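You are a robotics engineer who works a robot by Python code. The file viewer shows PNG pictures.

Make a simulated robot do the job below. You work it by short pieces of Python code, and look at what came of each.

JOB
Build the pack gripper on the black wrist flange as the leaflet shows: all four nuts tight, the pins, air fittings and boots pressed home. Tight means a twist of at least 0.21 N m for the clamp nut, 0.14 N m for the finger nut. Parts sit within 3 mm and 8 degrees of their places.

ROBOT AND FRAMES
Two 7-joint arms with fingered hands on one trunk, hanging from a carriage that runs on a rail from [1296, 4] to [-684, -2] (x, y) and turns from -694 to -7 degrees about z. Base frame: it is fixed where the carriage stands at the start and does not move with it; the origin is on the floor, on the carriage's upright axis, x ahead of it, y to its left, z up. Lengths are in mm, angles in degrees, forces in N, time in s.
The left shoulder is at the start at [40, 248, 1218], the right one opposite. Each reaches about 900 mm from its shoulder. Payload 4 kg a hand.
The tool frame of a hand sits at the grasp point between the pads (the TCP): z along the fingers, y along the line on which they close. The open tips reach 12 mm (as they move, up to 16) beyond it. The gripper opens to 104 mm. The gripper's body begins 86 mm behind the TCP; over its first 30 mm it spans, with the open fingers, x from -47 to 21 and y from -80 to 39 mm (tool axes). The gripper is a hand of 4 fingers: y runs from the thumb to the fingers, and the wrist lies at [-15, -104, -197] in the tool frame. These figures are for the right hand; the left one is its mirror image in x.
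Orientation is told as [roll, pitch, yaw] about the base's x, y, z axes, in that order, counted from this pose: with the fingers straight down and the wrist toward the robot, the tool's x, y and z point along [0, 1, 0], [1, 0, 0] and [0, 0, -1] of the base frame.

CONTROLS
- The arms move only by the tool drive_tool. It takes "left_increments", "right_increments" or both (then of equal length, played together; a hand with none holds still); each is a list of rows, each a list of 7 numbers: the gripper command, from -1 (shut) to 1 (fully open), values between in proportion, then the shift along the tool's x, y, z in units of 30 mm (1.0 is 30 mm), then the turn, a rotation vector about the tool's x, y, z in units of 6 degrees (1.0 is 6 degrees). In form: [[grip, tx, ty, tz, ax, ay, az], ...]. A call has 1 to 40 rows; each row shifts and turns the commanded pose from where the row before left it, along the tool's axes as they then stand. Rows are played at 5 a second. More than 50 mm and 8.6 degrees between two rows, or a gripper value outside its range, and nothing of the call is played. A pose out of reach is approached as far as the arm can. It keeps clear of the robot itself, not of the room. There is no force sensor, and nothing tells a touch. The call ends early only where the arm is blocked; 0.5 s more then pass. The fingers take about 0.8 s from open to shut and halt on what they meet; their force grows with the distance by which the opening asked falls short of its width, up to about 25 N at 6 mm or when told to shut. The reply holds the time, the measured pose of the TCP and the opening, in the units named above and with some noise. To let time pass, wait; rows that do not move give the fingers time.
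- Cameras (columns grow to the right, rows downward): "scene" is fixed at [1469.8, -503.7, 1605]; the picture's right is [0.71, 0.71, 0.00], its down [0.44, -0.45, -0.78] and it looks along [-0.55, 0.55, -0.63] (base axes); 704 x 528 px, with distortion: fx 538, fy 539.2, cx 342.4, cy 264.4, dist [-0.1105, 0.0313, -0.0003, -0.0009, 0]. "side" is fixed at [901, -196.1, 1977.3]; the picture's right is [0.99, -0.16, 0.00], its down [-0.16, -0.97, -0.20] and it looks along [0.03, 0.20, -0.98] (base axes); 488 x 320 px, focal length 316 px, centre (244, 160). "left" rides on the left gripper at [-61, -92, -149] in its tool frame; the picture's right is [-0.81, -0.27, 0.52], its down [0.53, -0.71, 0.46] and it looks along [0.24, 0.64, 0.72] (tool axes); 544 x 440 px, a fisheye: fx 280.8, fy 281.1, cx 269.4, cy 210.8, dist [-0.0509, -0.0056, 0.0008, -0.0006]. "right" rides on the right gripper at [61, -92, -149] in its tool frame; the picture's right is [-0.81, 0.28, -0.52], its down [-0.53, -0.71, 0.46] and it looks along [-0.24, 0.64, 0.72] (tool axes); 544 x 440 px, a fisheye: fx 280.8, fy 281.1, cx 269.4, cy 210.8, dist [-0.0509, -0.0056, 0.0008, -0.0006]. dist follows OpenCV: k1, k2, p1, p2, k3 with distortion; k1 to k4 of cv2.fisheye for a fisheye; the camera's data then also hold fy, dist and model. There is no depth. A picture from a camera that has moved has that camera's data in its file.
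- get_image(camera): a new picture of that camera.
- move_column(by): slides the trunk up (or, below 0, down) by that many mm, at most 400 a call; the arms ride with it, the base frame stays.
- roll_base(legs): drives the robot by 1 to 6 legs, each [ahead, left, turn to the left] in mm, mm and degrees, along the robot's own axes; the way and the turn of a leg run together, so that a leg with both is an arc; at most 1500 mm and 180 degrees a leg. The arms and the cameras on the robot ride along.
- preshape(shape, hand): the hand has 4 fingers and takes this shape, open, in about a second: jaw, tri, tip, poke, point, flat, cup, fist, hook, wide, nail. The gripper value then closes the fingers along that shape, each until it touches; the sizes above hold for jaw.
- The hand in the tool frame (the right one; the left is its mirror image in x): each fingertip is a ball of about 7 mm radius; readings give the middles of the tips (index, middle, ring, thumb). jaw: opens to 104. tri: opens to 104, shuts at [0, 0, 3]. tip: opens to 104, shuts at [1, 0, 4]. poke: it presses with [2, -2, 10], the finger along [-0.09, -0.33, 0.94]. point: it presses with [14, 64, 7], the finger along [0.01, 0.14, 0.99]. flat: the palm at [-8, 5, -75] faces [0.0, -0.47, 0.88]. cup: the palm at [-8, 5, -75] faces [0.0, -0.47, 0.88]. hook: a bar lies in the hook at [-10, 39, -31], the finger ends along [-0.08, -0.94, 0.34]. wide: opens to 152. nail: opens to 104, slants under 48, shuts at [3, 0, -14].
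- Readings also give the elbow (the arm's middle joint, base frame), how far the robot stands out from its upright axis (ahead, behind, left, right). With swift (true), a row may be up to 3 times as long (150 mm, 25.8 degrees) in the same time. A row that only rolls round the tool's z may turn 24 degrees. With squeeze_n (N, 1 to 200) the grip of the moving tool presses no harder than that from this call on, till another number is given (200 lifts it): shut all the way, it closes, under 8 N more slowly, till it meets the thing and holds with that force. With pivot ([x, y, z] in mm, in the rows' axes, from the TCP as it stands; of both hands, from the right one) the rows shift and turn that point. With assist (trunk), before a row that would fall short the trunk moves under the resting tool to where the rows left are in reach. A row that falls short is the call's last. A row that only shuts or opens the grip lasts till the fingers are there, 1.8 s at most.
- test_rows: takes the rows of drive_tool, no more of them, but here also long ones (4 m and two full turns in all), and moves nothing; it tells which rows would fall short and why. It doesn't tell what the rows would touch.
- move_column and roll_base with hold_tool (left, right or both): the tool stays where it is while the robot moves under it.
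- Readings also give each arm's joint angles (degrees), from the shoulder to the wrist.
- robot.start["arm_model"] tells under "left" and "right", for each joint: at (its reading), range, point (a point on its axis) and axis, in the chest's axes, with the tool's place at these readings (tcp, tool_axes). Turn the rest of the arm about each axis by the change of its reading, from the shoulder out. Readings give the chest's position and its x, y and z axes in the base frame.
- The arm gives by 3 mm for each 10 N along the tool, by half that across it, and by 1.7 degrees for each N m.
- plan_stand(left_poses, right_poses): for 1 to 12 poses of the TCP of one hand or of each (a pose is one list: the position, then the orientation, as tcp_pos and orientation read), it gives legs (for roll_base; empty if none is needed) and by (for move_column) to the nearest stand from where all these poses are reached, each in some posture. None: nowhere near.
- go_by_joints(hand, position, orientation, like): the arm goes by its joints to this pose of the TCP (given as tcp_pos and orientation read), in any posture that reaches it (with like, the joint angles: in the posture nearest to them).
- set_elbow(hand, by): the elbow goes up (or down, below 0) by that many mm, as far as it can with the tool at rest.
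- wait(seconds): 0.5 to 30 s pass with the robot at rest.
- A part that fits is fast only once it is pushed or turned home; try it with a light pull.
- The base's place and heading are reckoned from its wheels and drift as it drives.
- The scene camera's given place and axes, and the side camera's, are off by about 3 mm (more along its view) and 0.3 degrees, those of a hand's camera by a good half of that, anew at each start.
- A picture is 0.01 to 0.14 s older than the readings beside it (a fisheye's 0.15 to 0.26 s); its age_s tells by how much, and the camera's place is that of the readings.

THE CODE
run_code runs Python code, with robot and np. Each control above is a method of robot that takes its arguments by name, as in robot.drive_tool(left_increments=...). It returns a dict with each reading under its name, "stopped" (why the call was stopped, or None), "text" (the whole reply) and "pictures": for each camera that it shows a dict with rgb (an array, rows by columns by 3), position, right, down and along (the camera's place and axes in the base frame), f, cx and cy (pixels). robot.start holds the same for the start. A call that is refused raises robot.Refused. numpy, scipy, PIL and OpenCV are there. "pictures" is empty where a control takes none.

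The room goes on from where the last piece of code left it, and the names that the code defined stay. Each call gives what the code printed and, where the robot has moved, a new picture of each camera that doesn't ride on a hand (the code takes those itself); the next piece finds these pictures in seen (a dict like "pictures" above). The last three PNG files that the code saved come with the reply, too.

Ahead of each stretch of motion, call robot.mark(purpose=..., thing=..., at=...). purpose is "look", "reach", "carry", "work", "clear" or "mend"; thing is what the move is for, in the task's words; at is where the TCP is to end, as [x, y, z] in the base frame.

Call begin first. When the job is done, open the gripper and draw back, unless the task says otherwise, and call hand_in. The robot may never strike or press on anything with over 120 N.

Request:
begin()

```text
The code runs in /workdir/runs/start0.
clock: 0.0
left_tcp_pos: [552.4, 276.1, 1152.4]
left_orientation: [0.0, -0.1, 0.0]
left_grip_width: 103.5
left_shape: jaw
left_fingertips: [[-6.3, 57.7, 2.9], [11.0, 58.3, 4.9], [28.5, 59.7, -0.4], [0.3, -58.9, 2.2]]
left_joint angles: [50.8, 30.7, -12.9, 111.8, 36.3, -115.1, 24.0]
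left_elbow: [277.1, 409.9, 1062.2]
right_tcp_pos: [612.4, -171.9, 1160.2]
right_orientation: [0.1, 0.0, 0.0]
right_grip_width: 103.5
right_shape: jaw
right_fingertips: [[6.5, 58.3, 3.1], [-10.4, 59.2, 3.7], [-27.8, 59.6, 0.1], [0.1, -59.5, 2.6]]
right_joint angles: [60.5, 16.2, -23.6, 97.6, 25.2, -112.2, 26.8]
right_elbow: [328.3, -325.2, 1089.1]
trunk travel left (down, up): [-340.0, 423.0]
robot x, y, heading: [1.2, -0.1, 0.1]
stands out: [689.0, 94.0, 485.0, 399.0]
chest position: [0.6, 0.0, 1217.4]
chest axes: [[1.0, 0.0, 0.0], [0.0, 1.0, 0.0], [0.0, 0.0, 1.0]]
at 0 s; pictures: scene, side
```

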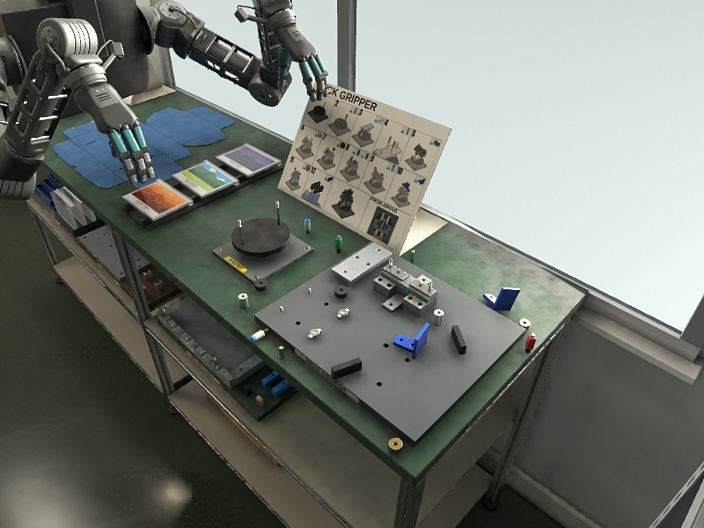

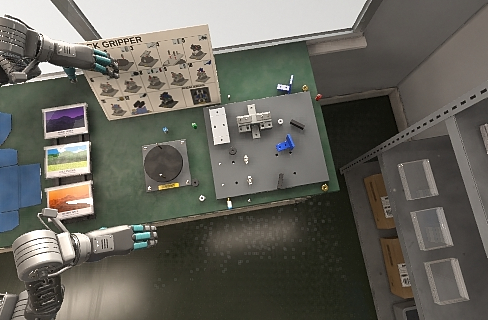

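```python
from PIL import Image
import json
print(robot.start.keys())
for k,v in robot.start.items():
    if k not in('pictures',): print(k, v if k!='text' else '')
print({k:{kk:(vv.shape if kk=='rgb' else vv) for kk,vv in v.items()} for k,v in robot.start['pictures'].items()})
L=robot.get_image(camera='left'); R=robot.get_image(camera='right')
print(L.keys()); print(L['text'])
for n,r in (('left',L),('right',R)):
    p=r['pictures'][n]
    print({kk:(vv.shape if kk=='rgb' else vv) for kk,vv in p.items()})
    Image.fromarray(p['rgb']).resize((1088,880),Image.LANCZOS).save(n+'.png')
s=robot.start['pictures']['scene']['rgb']
Image.fromarray(s).crop((260,70,480,270)).resize((1320,1200),Image.LANCZOS).save('leaf.png')
```

```text
dict_keys(['stopped', 'text', 'clock', 'left_tcp_pos', 'left_orientation', 'left_grip_width', 'left_shape', 'left_fingertips', 'left_joint angles', 'left_elbow', 'right_tcp_pos', 'right_orientation', 'right_grip_width', 'right_shape', 'right_fingertips', 'right_joint angles', 'right_elbow', 'trunk travel left (down, up)', 'robot x, y, heading', 'stands out', 'chest position', 'chest axes', 'pictures', 'arm_model'])
stopped None
text 
clock 0.0
left_tcp_pos [552.4, 276.1, 1152.4]
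left_orientation [0.0, -0.1, 0.0]
left_grip_width 103.5
left_shape jaw
left_fingertips [[-6.3, 57.7, 2.9], [11.0, 58.3, 4.9], [28.5, 59.7, -0.4], [0.3, -58.9, 2.2]]
left_joint angles [50.8, 30.7, -12.9, 111.8, 36.3, -115.1, 24.0]
left_elbow [277.1, 409.9, 1062.2]
right_tcp_pos [612.4, -171.9, 1160.2]
right_orientation [0.1, 0.0, 0.0]
right_grip_width 103.5
right_shape jaw
right_fingertips [[6.5, 58.3, 3.1], [-10.4, 59.2, 3.7], [-27.8, 59.6, 0.1], [0.1, -59.5, 2.6]]
right_joint angles [60.5, 16.2, -23.6, 97.6, 25.2, -112.2, 26.8]
right_elbow [328.3, -325.2, 1089.1]
trunk travel left (down, up) [-340.0, 423.0]
robot x, y, heading [1.2, -0.1, 0.1]
stands out [689.0, 94.0, 485.0, 399.0]
chest position [0.6, 0.0, 1217.4]
chest axes [[1.0, 0.0, 0.0], [0.0, 1.0, 0.0], [0.0, 0.0, 1.0]]
arm_model {'left': {'at': [50.84, 30.72, -12.9, 111.81, 36.35, -115.08, 23.97], 'range': [[-66.0, 170.0], [-23.0, 147.0], [-147.0, 147.0], [2.0, 144.0], [-164.0, 164.0], [-115.0, 115.0], [-172.0, 172.0]], 'point': [[40.0, 176.5, 0.0], [40.0, 248.3, 0.0], [104.9, 298.0, -52.8], [277.9, 408.1, -155.1], [350.7, 379.1, -68.7], [447.7, 291.2, 131.3], [480.8, 291.2, 87.3]], 'axis': [[0.0, -1.0, 0.0], [0.6315, 0.0, 0.7753], [-0.6665, -0.5109, 0.5429], [0.2452, -0.838, -0.4876], [-0.406, 0.368, -0.8365], [-0.3244, -0.9138, -0.2445], [-0.6018, -0.0001, 0.7986]], 'slides': [False, False, False, False, False, False, False], 'tcp': [552.2, 276.2, -66.0], 'tool_axes': [[-0.0002, 1.0, 0.0], [1.0, 0.0002, 0.0], [0.0, 0.0, -1.0]]}, 'right': {'at': [60.52, 16.19, -23.58, 97.57, 25.17, -112.16, 26.78], 'range': [[-66.0, 170.0], [-23.0, 147.0], [-147.0, 147.0], [2.0, 144.0], [-164.0, 164.0], [-115.0, 115.0], [-172.0, 172.0]], 'point': [[40.0, -176.5, 0.0], [40.0, -248.3, 0.0], [121.4, -275.4, -46.0], [328.1, -326.9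, -130.5], [404.6, -286.9, -52.0], [508.1, -187.1, 138.9], [541.2, -187.1, 95.0]], 'axis': [[0.0, -1.0, 0.0], [-0.4922, 0.0, -0.8705], [0.836, -0.2789, -0.4726], [-0.0256, -0.8802, 0.474], [0.4333, 0.4175, 0.7987], [0.36, -0.8926, 0.2713], [0.6018, -0.0001, -0.7987]], 'slides': [False, False, False, False, False, False, False], 'tcp': [612.6, -172.2, -58.4], 'tool_axes': [[-0.0002, 1.0, -0.0002], [1.0, 0.0002, 0.0], [0.0, -0.0002, -1.0]]}}
{'scene': {'position': array([1469.8, -503.7, 1605. ]), 'right': array([0.709 , 0.7052, 0.    ]), 'down': array([ 0.4428, -0.4452, -0.7782]), 'along': array([-0.5488,  0.5518, -0.628 ]), 'f': 538.0, 'cx': 342.4, 'cy': 264.4, 'fy': 539.2, 'dist': array([-0.1105,  0.0313, -0.0003, -0.0009,  0.    ]), 'model': 'radial', 'age_s': 0.044, 'rgb': (528, 704, 3)}, 'right': {'position': array([ 520.4, -110.9, 1308.6]), 'right': array([ 0.2748, -0.8097,  0.5186]), 'down': array([-0.7131, -0.5334, -0.455 ]), 'along': array([ 0.645 , -0.2448, -0.7239]), 'f': 280.8, 'cx': 269.4, 'cy': 210.8, 'fy': 281.1, 'dist': array([-0.0509, -0.0056,  0.0008, -0.0006]), 'model': 'fisheye', 'age_s': 0.225, 'rgb': (440, 544, 3)}, 'left': {'position': array([ 461.2,  214.2, 1301.4]), 'right': array([-0.275 , -0.8094, -0.5189]), 'down': array([-0.7135,  0.5336, -0.4542]), 'along': array([ 0.6444,  0.2453, -0.7242]), 'f': 280.8, 'cx': 269.4, 'cy': 210.8, 'fy': 281.1, 'dist': array([-0.0509, -0.0056,  0.0008, -0.0006]), 'model': 'fisheye', 'age_s': 0.213, 'rgb': (440, 544, 3)}, 'side': {'position': array([ 901. , -196.1, 1977.3]), 'right': array([ 0.9869, -0.1614,  0.    ]), 'down': array([-0.158 , -0.966 , -0.2045]), 'along': array([ 0.033 ,  0.2018, -0.9789]), 'f': 316.0, 'cx': 244.0, 'cy': 160.0, 'age_s': 0.031, 'rgb': (320, 488, 3)}}
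dict_keys(['stopped', 'text', 'taken', 'pictures'])
taken
{'position': array([ 461.2,  214.2, 1301.4]), 'right': array([-0.275 , -0.8094, -0.5189]), 'down': array([-0.7135,  0.5336, -0.4542]), 'along': array([ 0.6444,  0.2453, -0.7242]), 'f': 280.8, 'cx': 269.4, 'cy': 210.8, 'fy': 281.1, 'dist': array([-0.0509, -0.0056,  0.0008, -0.0006]), 'model': 'fisheye', 'age_s': 0.213, 'rgb': (440, 544, 3)}
{'position': array([ 520.4, -110.9, 1308.6]), 'right': array([ 0.2748, -0.8097,  0.5186]), 'down': array([-0.7131, -0.5334, -0.455 ]), 'along': array([ 0.645 , -0.2448, -0.7239]), 'f': 280.8, 'cx': 269.4, 'cy': 210.8, 'fy': 281.1, 'dist': array([-0.0509, -0.0056,  0.0008, -0.0006]), 'model': 'fisheye', 'age_s': 0.225, 'rgb': (440, 544, 3)}
at 0 s; pictures: left.png, right.png, leaf.png
```

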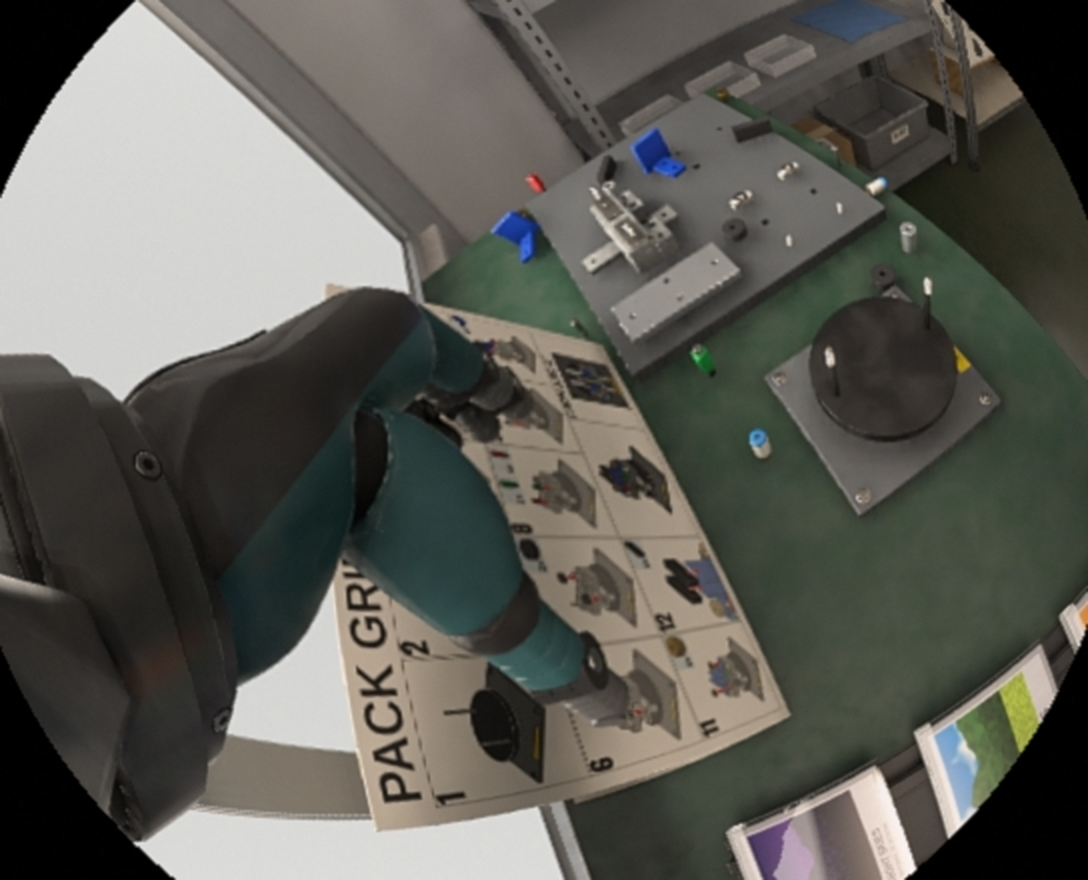

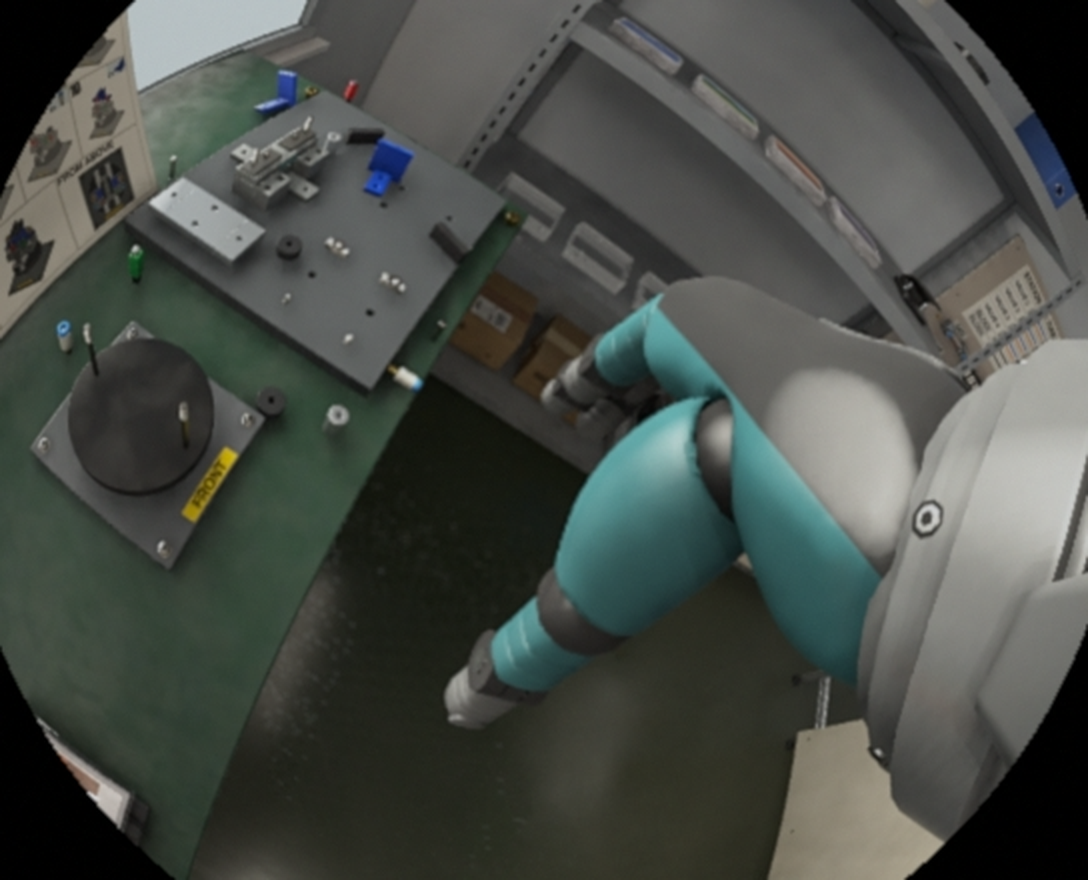

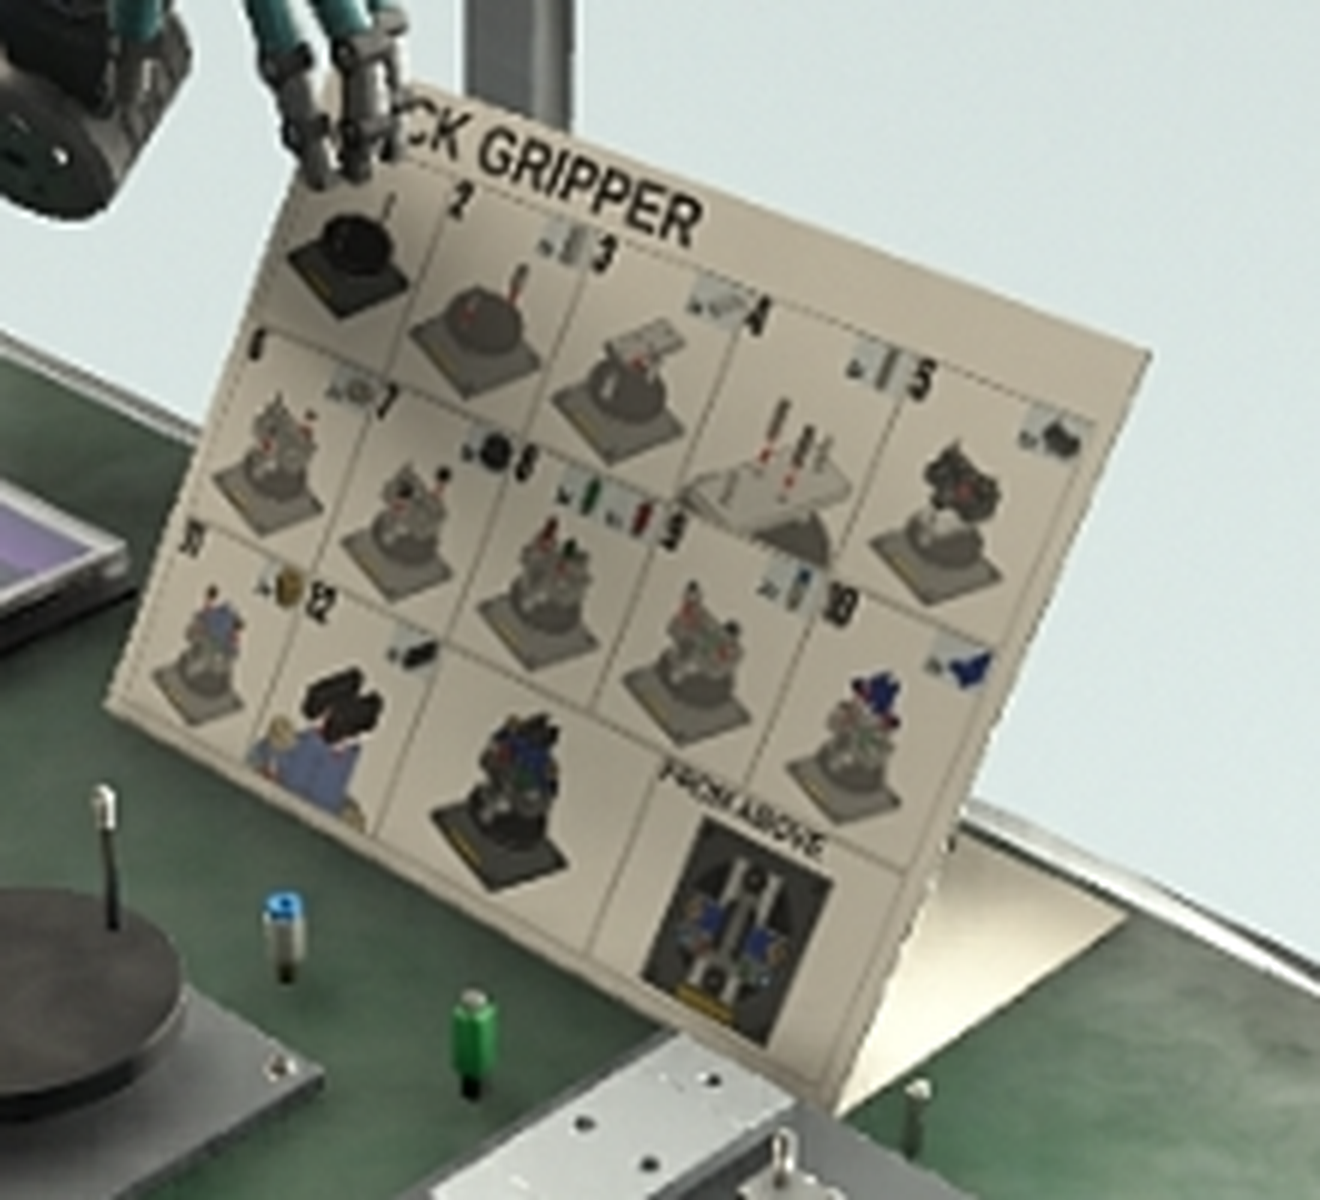

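```python
import cv2
from scipy.spatial.transform import Rotation as Rot
np.set_printoptions(precision=2,suppress=True,linewidth=160)
def camR(p): return np.array([p['right'],p['down'],p['along']])
def proj(p,X):
    X=np.atleast_2d(np.array(X,float)); c=(X-p['position'])@camR(p).T
    fx=p['f'];fy=p.get('fy',fx);m=p.get('model')
    if m=='fisheye':
        r=np.hypot(c[:,0],c[:,1]);th=np.arctan2(r,c[:,2]);k=p['dist']
        td=th*(1+k[0]*th**2+k[1]*th**4+k[2]*th**6+k[3]*th**8)
        s=td/np.maximum(r,1e-9);x=c[:,0]*s;y=c[:,1]*s
    else:
        x=c[:,0]/c[:,2];y=c[:,1]/c[:,2]
        if m=='radial':
            k1,k2,p1,p2,k3=p['dist'];r2=x*x+y*y;g=1+k1*r2+k2*r2**2+k3*r2**3
            x,y=x*g+2*p1*x*y+p2*(r2+2*x*x),y*g+p1*(r2+2*y*y)+2*p2*x*y
    return np.stack([fx*x+p['cx'],fy*y+p['cy']],1)
def ray(p,uv):
    fx=p['f'];fy=p.get('fy',fx);m=p.get('model')
    x=(uv[0]-p['cx'])/fx;y=(uv[1]-p['cy'])/fy
    if m=='fisheye':
        td=np.hypot(x,y);th=td;k=p['dist']
        for i in range(20): th=td/(1+k[0]*th**2+k[1]*th**4+k[2]*th**6+k[3]*th**8)
        d=np.array([x/max(td,1e-9)*np.sin(th),y/max(td,1e-9)*np.sin(th),np.cos(th)])
    elif m=='radial':
        K=np.array([[fx,0,p['cx']],[0,fy,p['cy']],[0,0,1]])
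        q=cv2.undistortPointsIter(np.array([[uv]],float),K,np.array(p['dist'],float),None,None,(3,50,1e-9))[0,0]
        d=np.array([q[0],q[1],1])
    else: d=np.array([x,y,1])
    d=camR(p).T@d; return d/np.linalg.norm(d)
def onz(p,uv,z):
    d=ray(p,uv);o=p['position'];return o+d*(z-o[2])/d[2]
def tri(obs):
    A=np.zeros((3,3));b=np.zeros(3)
    for p,uv in obs:
        d=ray(p,uv);M=np.eye(3)-np.outer(d,d);A+=M;b+=M@p['position']
    X=np.linalg.solve(A,b)
    return X,[np.round(proj(p,X)[0]-np.array(uv),1) for p,uv in obs]
def grab(cam,n=1):
    acc=None
    for i in range(n):
        p=robot.get_image(camera=cam)['pictures'][cam]
        a=p['rgb'].astype(np.float32); acc=a if acc is None else acc+a
    p=dict(p);p['rgb']=np.clip(acc/n+0.5,0,255).astype(np.uint8);return p
def zoom(p,box,s,name,grid=True,gam=1.0):
    x0,y0,x1,y1=box
    M=np.array([[s,0,-x0*s],[0,s,-y0*s]],float)
    im=cv2.warpAffine(p['rgb'],M,(int((x1-x0)*s),int((y1-y0)*s)),flags=cv2.INTER_CUBIC)
    if gam!=1: im=(255*(im/255.)**gam).astype(np.uint8)
    im=np.ascontiguousarray(im)
    if grid:
        st=10 if s>=5 else 20 if s>=3 else 50
        for x in range((x0//st+1)*st,x1,st):
            X=int((x-x0)*s);cv2.line(im,(X,0),(X,8),(255,255,0),1);cv2.putText(im,str(x),(X-12,20),0,0.4,(255,255,0),1)
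        for y in range((y0//st+1)*st,y1,st):
            Y=int((y-y0)*s);cv2.line(im,(0,Y),(8,Y),(255,255,0),1);cv2.putText(im,str(y),(10,Y+4),0,0.4,(255,255,0),1)
    Image.fromarray(im).save(name);return im
S0=grab('scene',8);D0=grab('side',8);L0=grab('left',8);R0=grab('right',8)
zoom(S0,(200,180,400,380),6,'a.png');zoom(S0,(340,230,560,460),5.5,'b.png');zoom(D0,(130,60,345,220),6,'c.png')
```

```text
at 0 s; pictures: a.png, b.png, c.png
```

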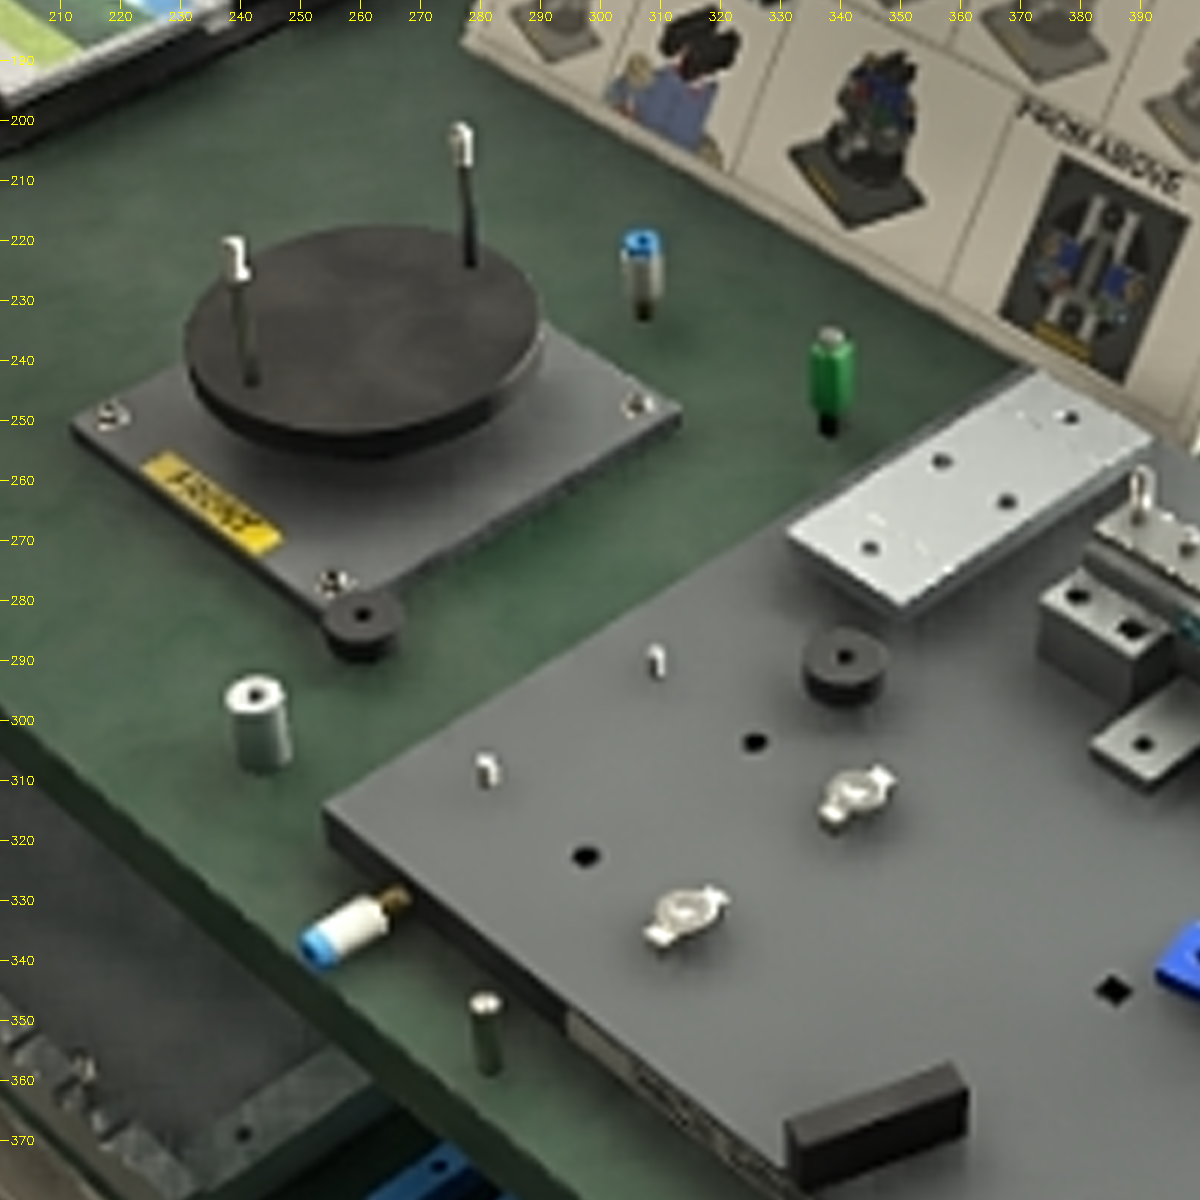

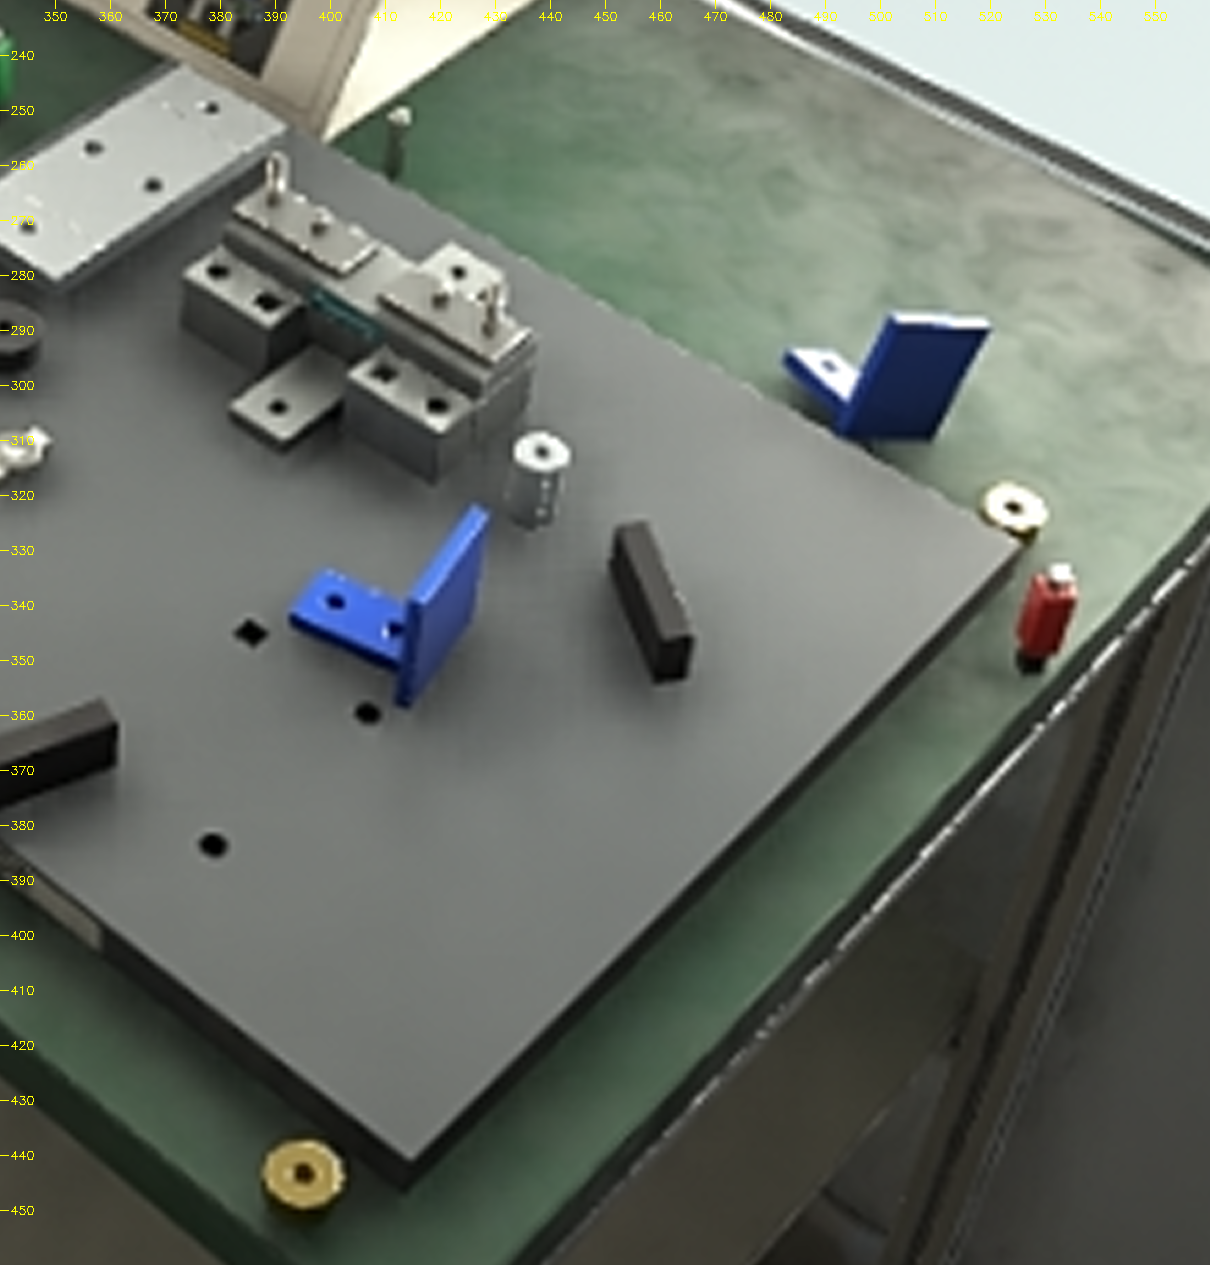

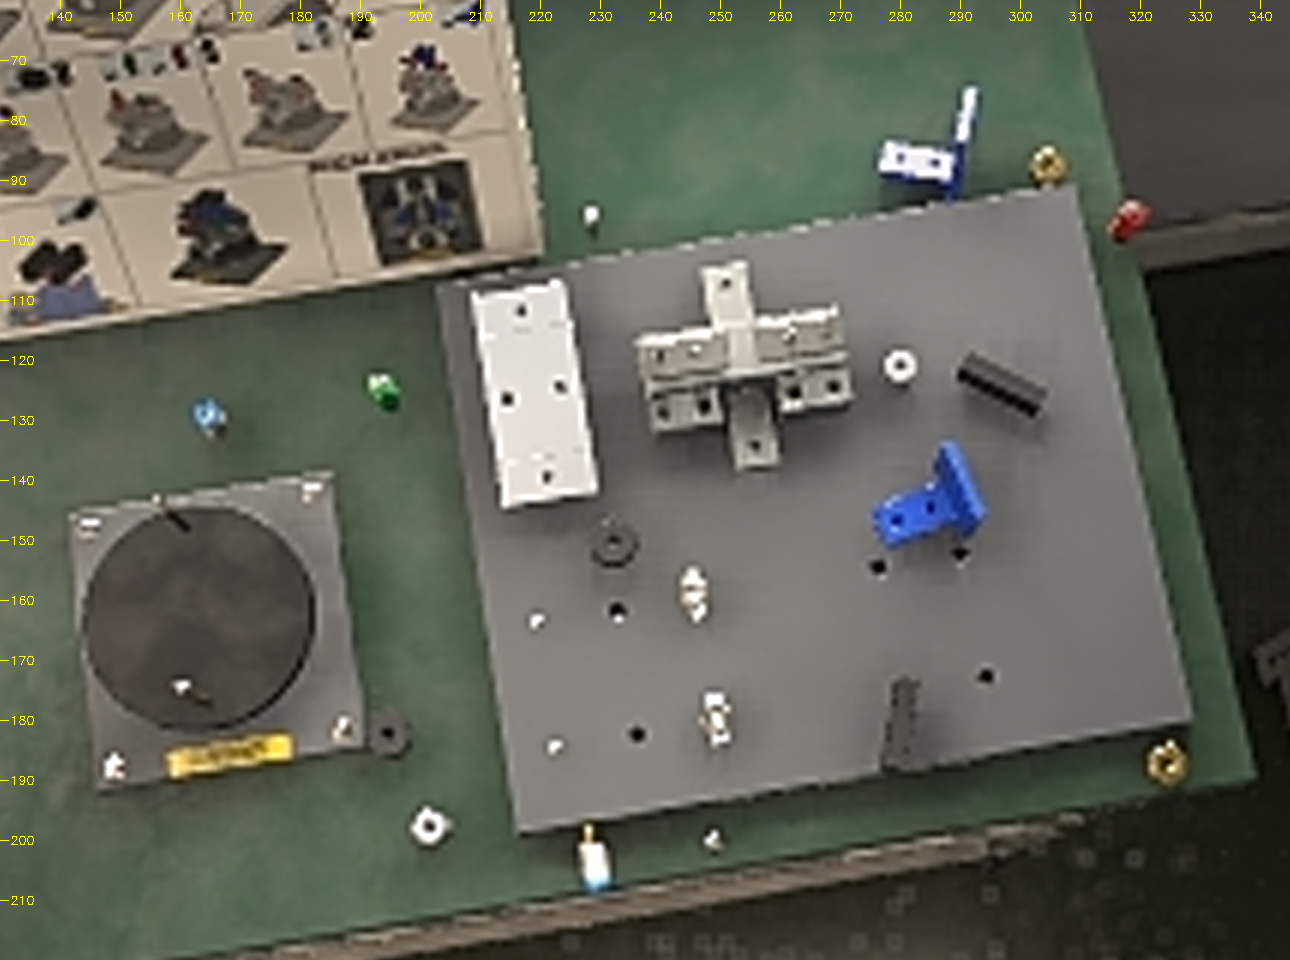

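```python
pts={
'studF_top':((239,220.5),(160.3,174.3)),
'studB_top':((276.6,201),(156.3,143.3)),
'studF_base':((242,244),(165,177.3)),
'studB_base':((278.4,224),(161.2,148)),
'spacer1_top':((242.5,295.8),(201.5,197.7)),
'spacer2_top':((438.5,312.2),(280,120.8)),
'nut1':((260.3,282.3),(194.6,182.2)),
'nut2':((340.8,289.3),(232.3,150.2)),
'plate_h1':((345,271.2),(221,139.3)),
'plate_h2':((378.5,249.5),(217,111.8)),
'plate_h3':((357,256.7),(214.5,126.4)),
'plate_h4':((367.8,263.6),(223.3,124.3)),
'tray_c1':((254,314),(216.3,198.7)),
'tray_c2':((415,440.5),(328.7,179.8)),
'tray_c3':((525.5,328),(308.8,90.8)),
'wash1':((314.3,332.3),(249.3,179.5)),
'wash2':((342.8,312),(245.5,159)),
'pin1':((281,347),(248.8,199.8)),
'pin2':((412.5,251),(228.5,95.7)),
'peg1':((281,307),(222.5,184.3)),
'peg2':((309.3,289),(219.5,163.3)),
'air1_top':((307,220.3),(164.3,128.8)),
'air2_mid':((259,334.5),(229,203.5)),
'green_top':((338.5,235.7),(193,123.5)),
'red_top':((533,334),(319.5,95)),
'brass1':((395,443.3),(324.3,187)),
'brass2':((524.2,322.2),(304.6,87.3)),
'body_tabF':((390.5,304),(255.8,134.2)),
'body_tabB':((423.3,279.5),(251,107.2)),
'body_h1':((379.6,279.3),(240.5,128.7)),
'body_h2':((388.6,284.7),(247.3,127.5)),
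'body_h3':((409.8,297.7),(262.3,125.3)),
'body_h4':((419.5,303.6),(269,124.2)),
'fing1_h1':((401,339.3),(279.5,146.7)),
'hole1':((297.6,322.7),(236.2,182.3)),
'hole2':((325.8,303.6),(232.8,161.6)),
'hole3':((385.6,345),(276.4,154.4)),
'hole4':((406.8,359.6),(290,152.2)),
'hole5':((378.7,383.6),(294.3,172.6)),
'base_c1':((212,250.5),(146,191.5)),
'base_c2':((313.7,248),(185.3,138.5)),
}
P={}
for k,(a,b) in pts.items():
    X,e=tri([(S0,a),(D0,b)]);P[k]=X;print(k,X,e)
zoom(S0,(260,60,480,270),5,'a.png');zoom(D0,(60,10,240,130),6,'b.png')
```

```text
studF_top [659.98   6.32 971.05] [array([ 1.1, -0.2]), array([-0.3,  0.7])]
studB_top [658.01 110.73 971.46] [array([ 1.2, -0.3]), array([-0.3,  0.8])]
studF_base [660.07   5.62 910.16] [array([ 1.2, -0.2]), array([-0.3,  0.7])]
studB_base [658.44 109.82 910.75] [array([ 1.2, -0.3]), array([-0.3,  0.7])]
spacer1_top [770.83 -80.26 885.28] [array([ 1.2, -0.2]), array([-0.2,  0.6])]
spacer2_top [1085.39  143.78  901.28] [array([ 1.4, -0.4]), array([-0.4,  0.7])]
nut1 [752.65 -21.59 873.97] [array([ 1.3, -0.3]), array([-0.3,  0.7])]
nut2 [901.1   67.04 891.92] [array([ 1.2, -0.3]), array([-0.3,  0.7])]
plate_h1 [867.61 112.84 892.33] [array([ 1.2, -0.3]), array([-0.3,  0.6])]
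plate_h2 [868.29 216.64 893.35] [array([ 1.2, -0.3]), array([-0.3,  0.7])]
plate_h3 [852.03 164.34 893.09] [array([ 0.8, -0.2]), array([-0.2,  0.5])]
plate_h4 [883.5  166.46 891.3 ] [array([ 1.5, -0.4]), array([-0.4,  0.8])]
tray_c1 [820.   -90.91 876.05] [array([ 1.1, -0.2]), array([-0.2,  0.6])]
tray_c2 [1219.42  -88.83  874.73] [array([ 1.3, -0.4]), array([-0.3,  0.5])]
tray_c3 [1217.43  250.23  875.31] [array([ 1.4, -0.5]), array([-0.4,  0.7])]
wash1 [943.44 -44.46 882.13] [array([ 1.5, -0.4]), array([-0.3,  0.8])]
wash2 [942.53  30.53 882.19] [array([ 1.1, -0.3]), array([-0.3,  0.6])]
pin1 [ 930.2  -113.93  885.44] [array([ 1.4, -0.3]), array([-0.3,  0.7])]
pin2 [918.51 274.32 885.38] [array([ 1.4, -0.5]), array([-0.4,  0.8])]
peg1 [848.94 -45.86 884.03] [array([ 1.2, -0.3]), array([-0.2,  0.6])]
peg2 [849.23  29.12 884.12] [array([ 1.3, -0.3]), array([-0.3,  0.7])]
air1_top [672.74 183.73 892.11] [array([ 1.2, -0.3]), array([-0.3,  0.8])]
air2_mid [ 860.9  -113.05  865.3 ] [array([ 0.9, -0.2]), array([-0.2,  0.4])]
green_top [777.72 183.77 901.05] [array([ 1.3, -0.3]), array([-0.3,  0.8])]
red_top [1244.75  217.11  903.19] [array([ 1.2, -0.4]), array([-0.4,  0.5])]
brass1 [1199.33 -111.58  870.87] [array([ 1.8, -0.5]), array([-0.4,  0.8])]
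brass2 [1205.85  268.27  870.15] [array([ 1.6, -0.5]), array([-0.5,  0.8])]
body_tabF [993.3  113.9  881.82] [array([ 1.6, -0.5]), array([-0.4,  0.8])]
body_tabB [993.2  218.14 881.89] [array([ 1.5, -0.5]), array([-0.4,  0.8])]
body_h1 [941.7  137.8  899.92] [array([ 1.4, -0.4]), array([-0.4,  0.7])]
body_h2 [966.06 137.87 900.51] [array([ 1.5, -0.4]), array([-0.4,  0.8])]
body_h3 [1020.34  137.74  900.31] [array([ 1.4, -0.4]), array([-0.4,  0.7])]
body_h4 [1044.49  137.77  900.57] [array([ 1.4, -0.4]), array([-0.4,  0.7])]
fing1_h1 [1069.21   54.85  882.54] [array([ 1.4, -0.4]), array([-0.3,  0.7])]
hole1 [896.9  -45.53 874.86] [array([ 1.3, -0.3]), array([-0.3,  0.7])]
hole2 [896.44  29.66 874.66] [array([ 1.3, -0.3]), array([-0.3,  0.7])]
hole3 [1054.12   30.29  874.85] [array([ 1.5, -0.4]), array([-0.4,  0.7])]
hole4 [1103.88   30.73  874.21] [array([ 1.4, -0.4]), array([-0.3,  0.7])]
hole5 [1104.58  -44.76  874.87] [array([ 1.6, -0.5]), array([-0.3,  0.7])]
base_c1 [578.4  -25.07 865.02] [array([ 1.1, -0.2]), array([-0.3,  0.7])]
base_c2 [738.85 143.21 867.72] [array([ 1.4, -0.3]), array([-0.4,  0.8])]
at 0 s; pictures: a.png, b.png
```

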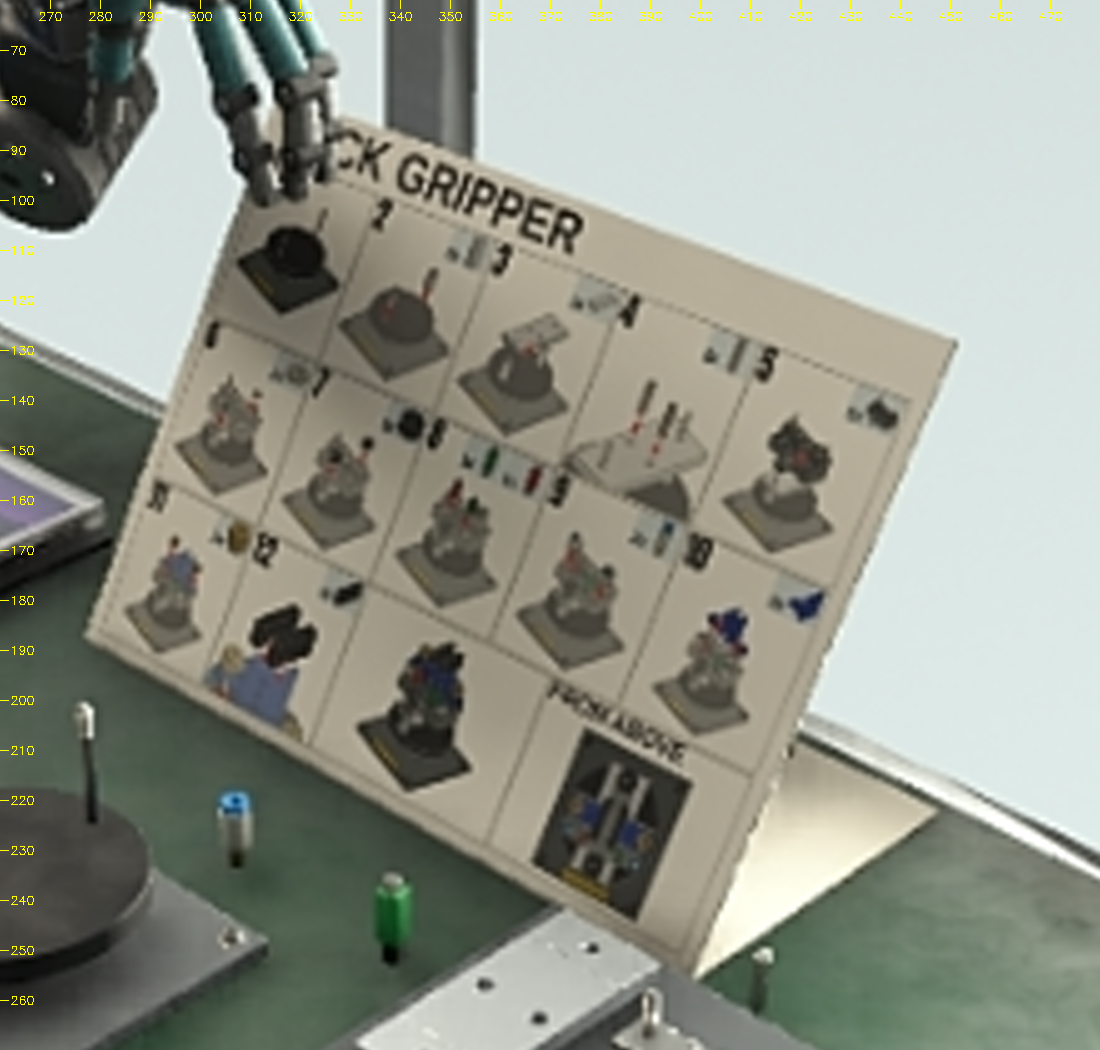

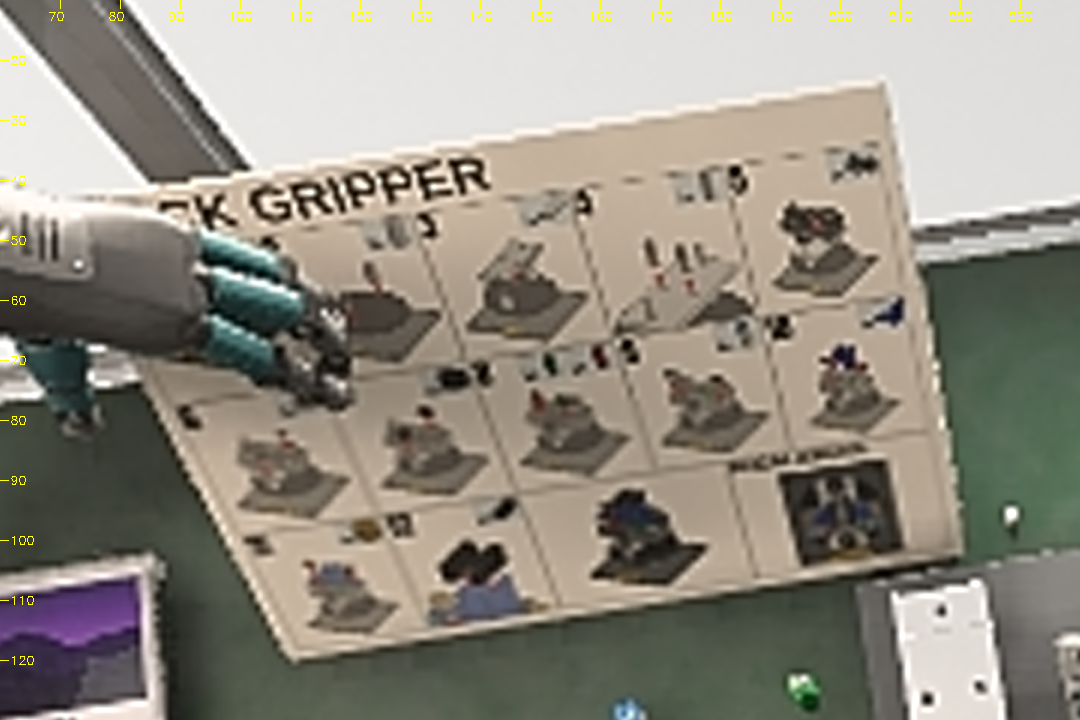

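```python
TR,e=tri([(S0,(451.5,128.3)),(D0,(207.2,24))]);print(TR,e)
BL,e=tri([(S0,(277,187.3)),(D0,(109,120))]);print(BL,e)
BR,e=tri([(S0,(398.5,254.5)),(D0,(220.3,102.3))]);print(BR,e)
TL=BL+TR-BR;print(TL)
def rect(p,O,U,V,w,h,s,interp=cv2.INTER_CUBIC):
    # O top-left, U right, V down (unit), w,h mm, s px/mm
    xs,ys=np.meshgrid(np.arange(int(w*s))/s,np.arange(int(h*s))/s)
    X=O+xs.reshape(-1,1)*U+ys.reshape(-1,1)*V
    uv=proj(p,X).astype(np.float32).reshape(xs.shape+(2,))
    return cv2.remap(p['rgb'],uv[...,0],uv[...,1],interp)
LU=(BR-BL);LW=np.linalg.norm(LU);LU/=LW;LV=BR-TR;LH=np.linalg.norm(LV);LV/=LH
print(LW,LH,LU,LV)
Image.fromarray(rect(S0,TL,LU,LV,LW,LH,3.5)).save('a.png')
Image.fromarray(rect(L0,TL,LU,LV,LW,LH,3.5)).save('b.png')
Image.fromarray(rect(R0,TL,LU,LV,LW,LH,3.5)).save('c.png')
```

```text
[ 886.48  414.62 1119.89] [array([ 0.8, -0.3]), array([-0.3,  0.6])]
[468.81 259.56 864.47] [array([ 1.4, -0.3]), array([-0.4,  0.9])]
[885.73 264.92 862.06] [array([ 0.6, -0.2]), array([-0.2,  0.4])]
[ 469.56  409.26 1122.3 ]
416.9526572183475 298.13872269657855 [ 1.    0.01 -0.01] [-0.   -0.5  -0.86]
at 0 s; pictures: a.png, b.png, c.png
```

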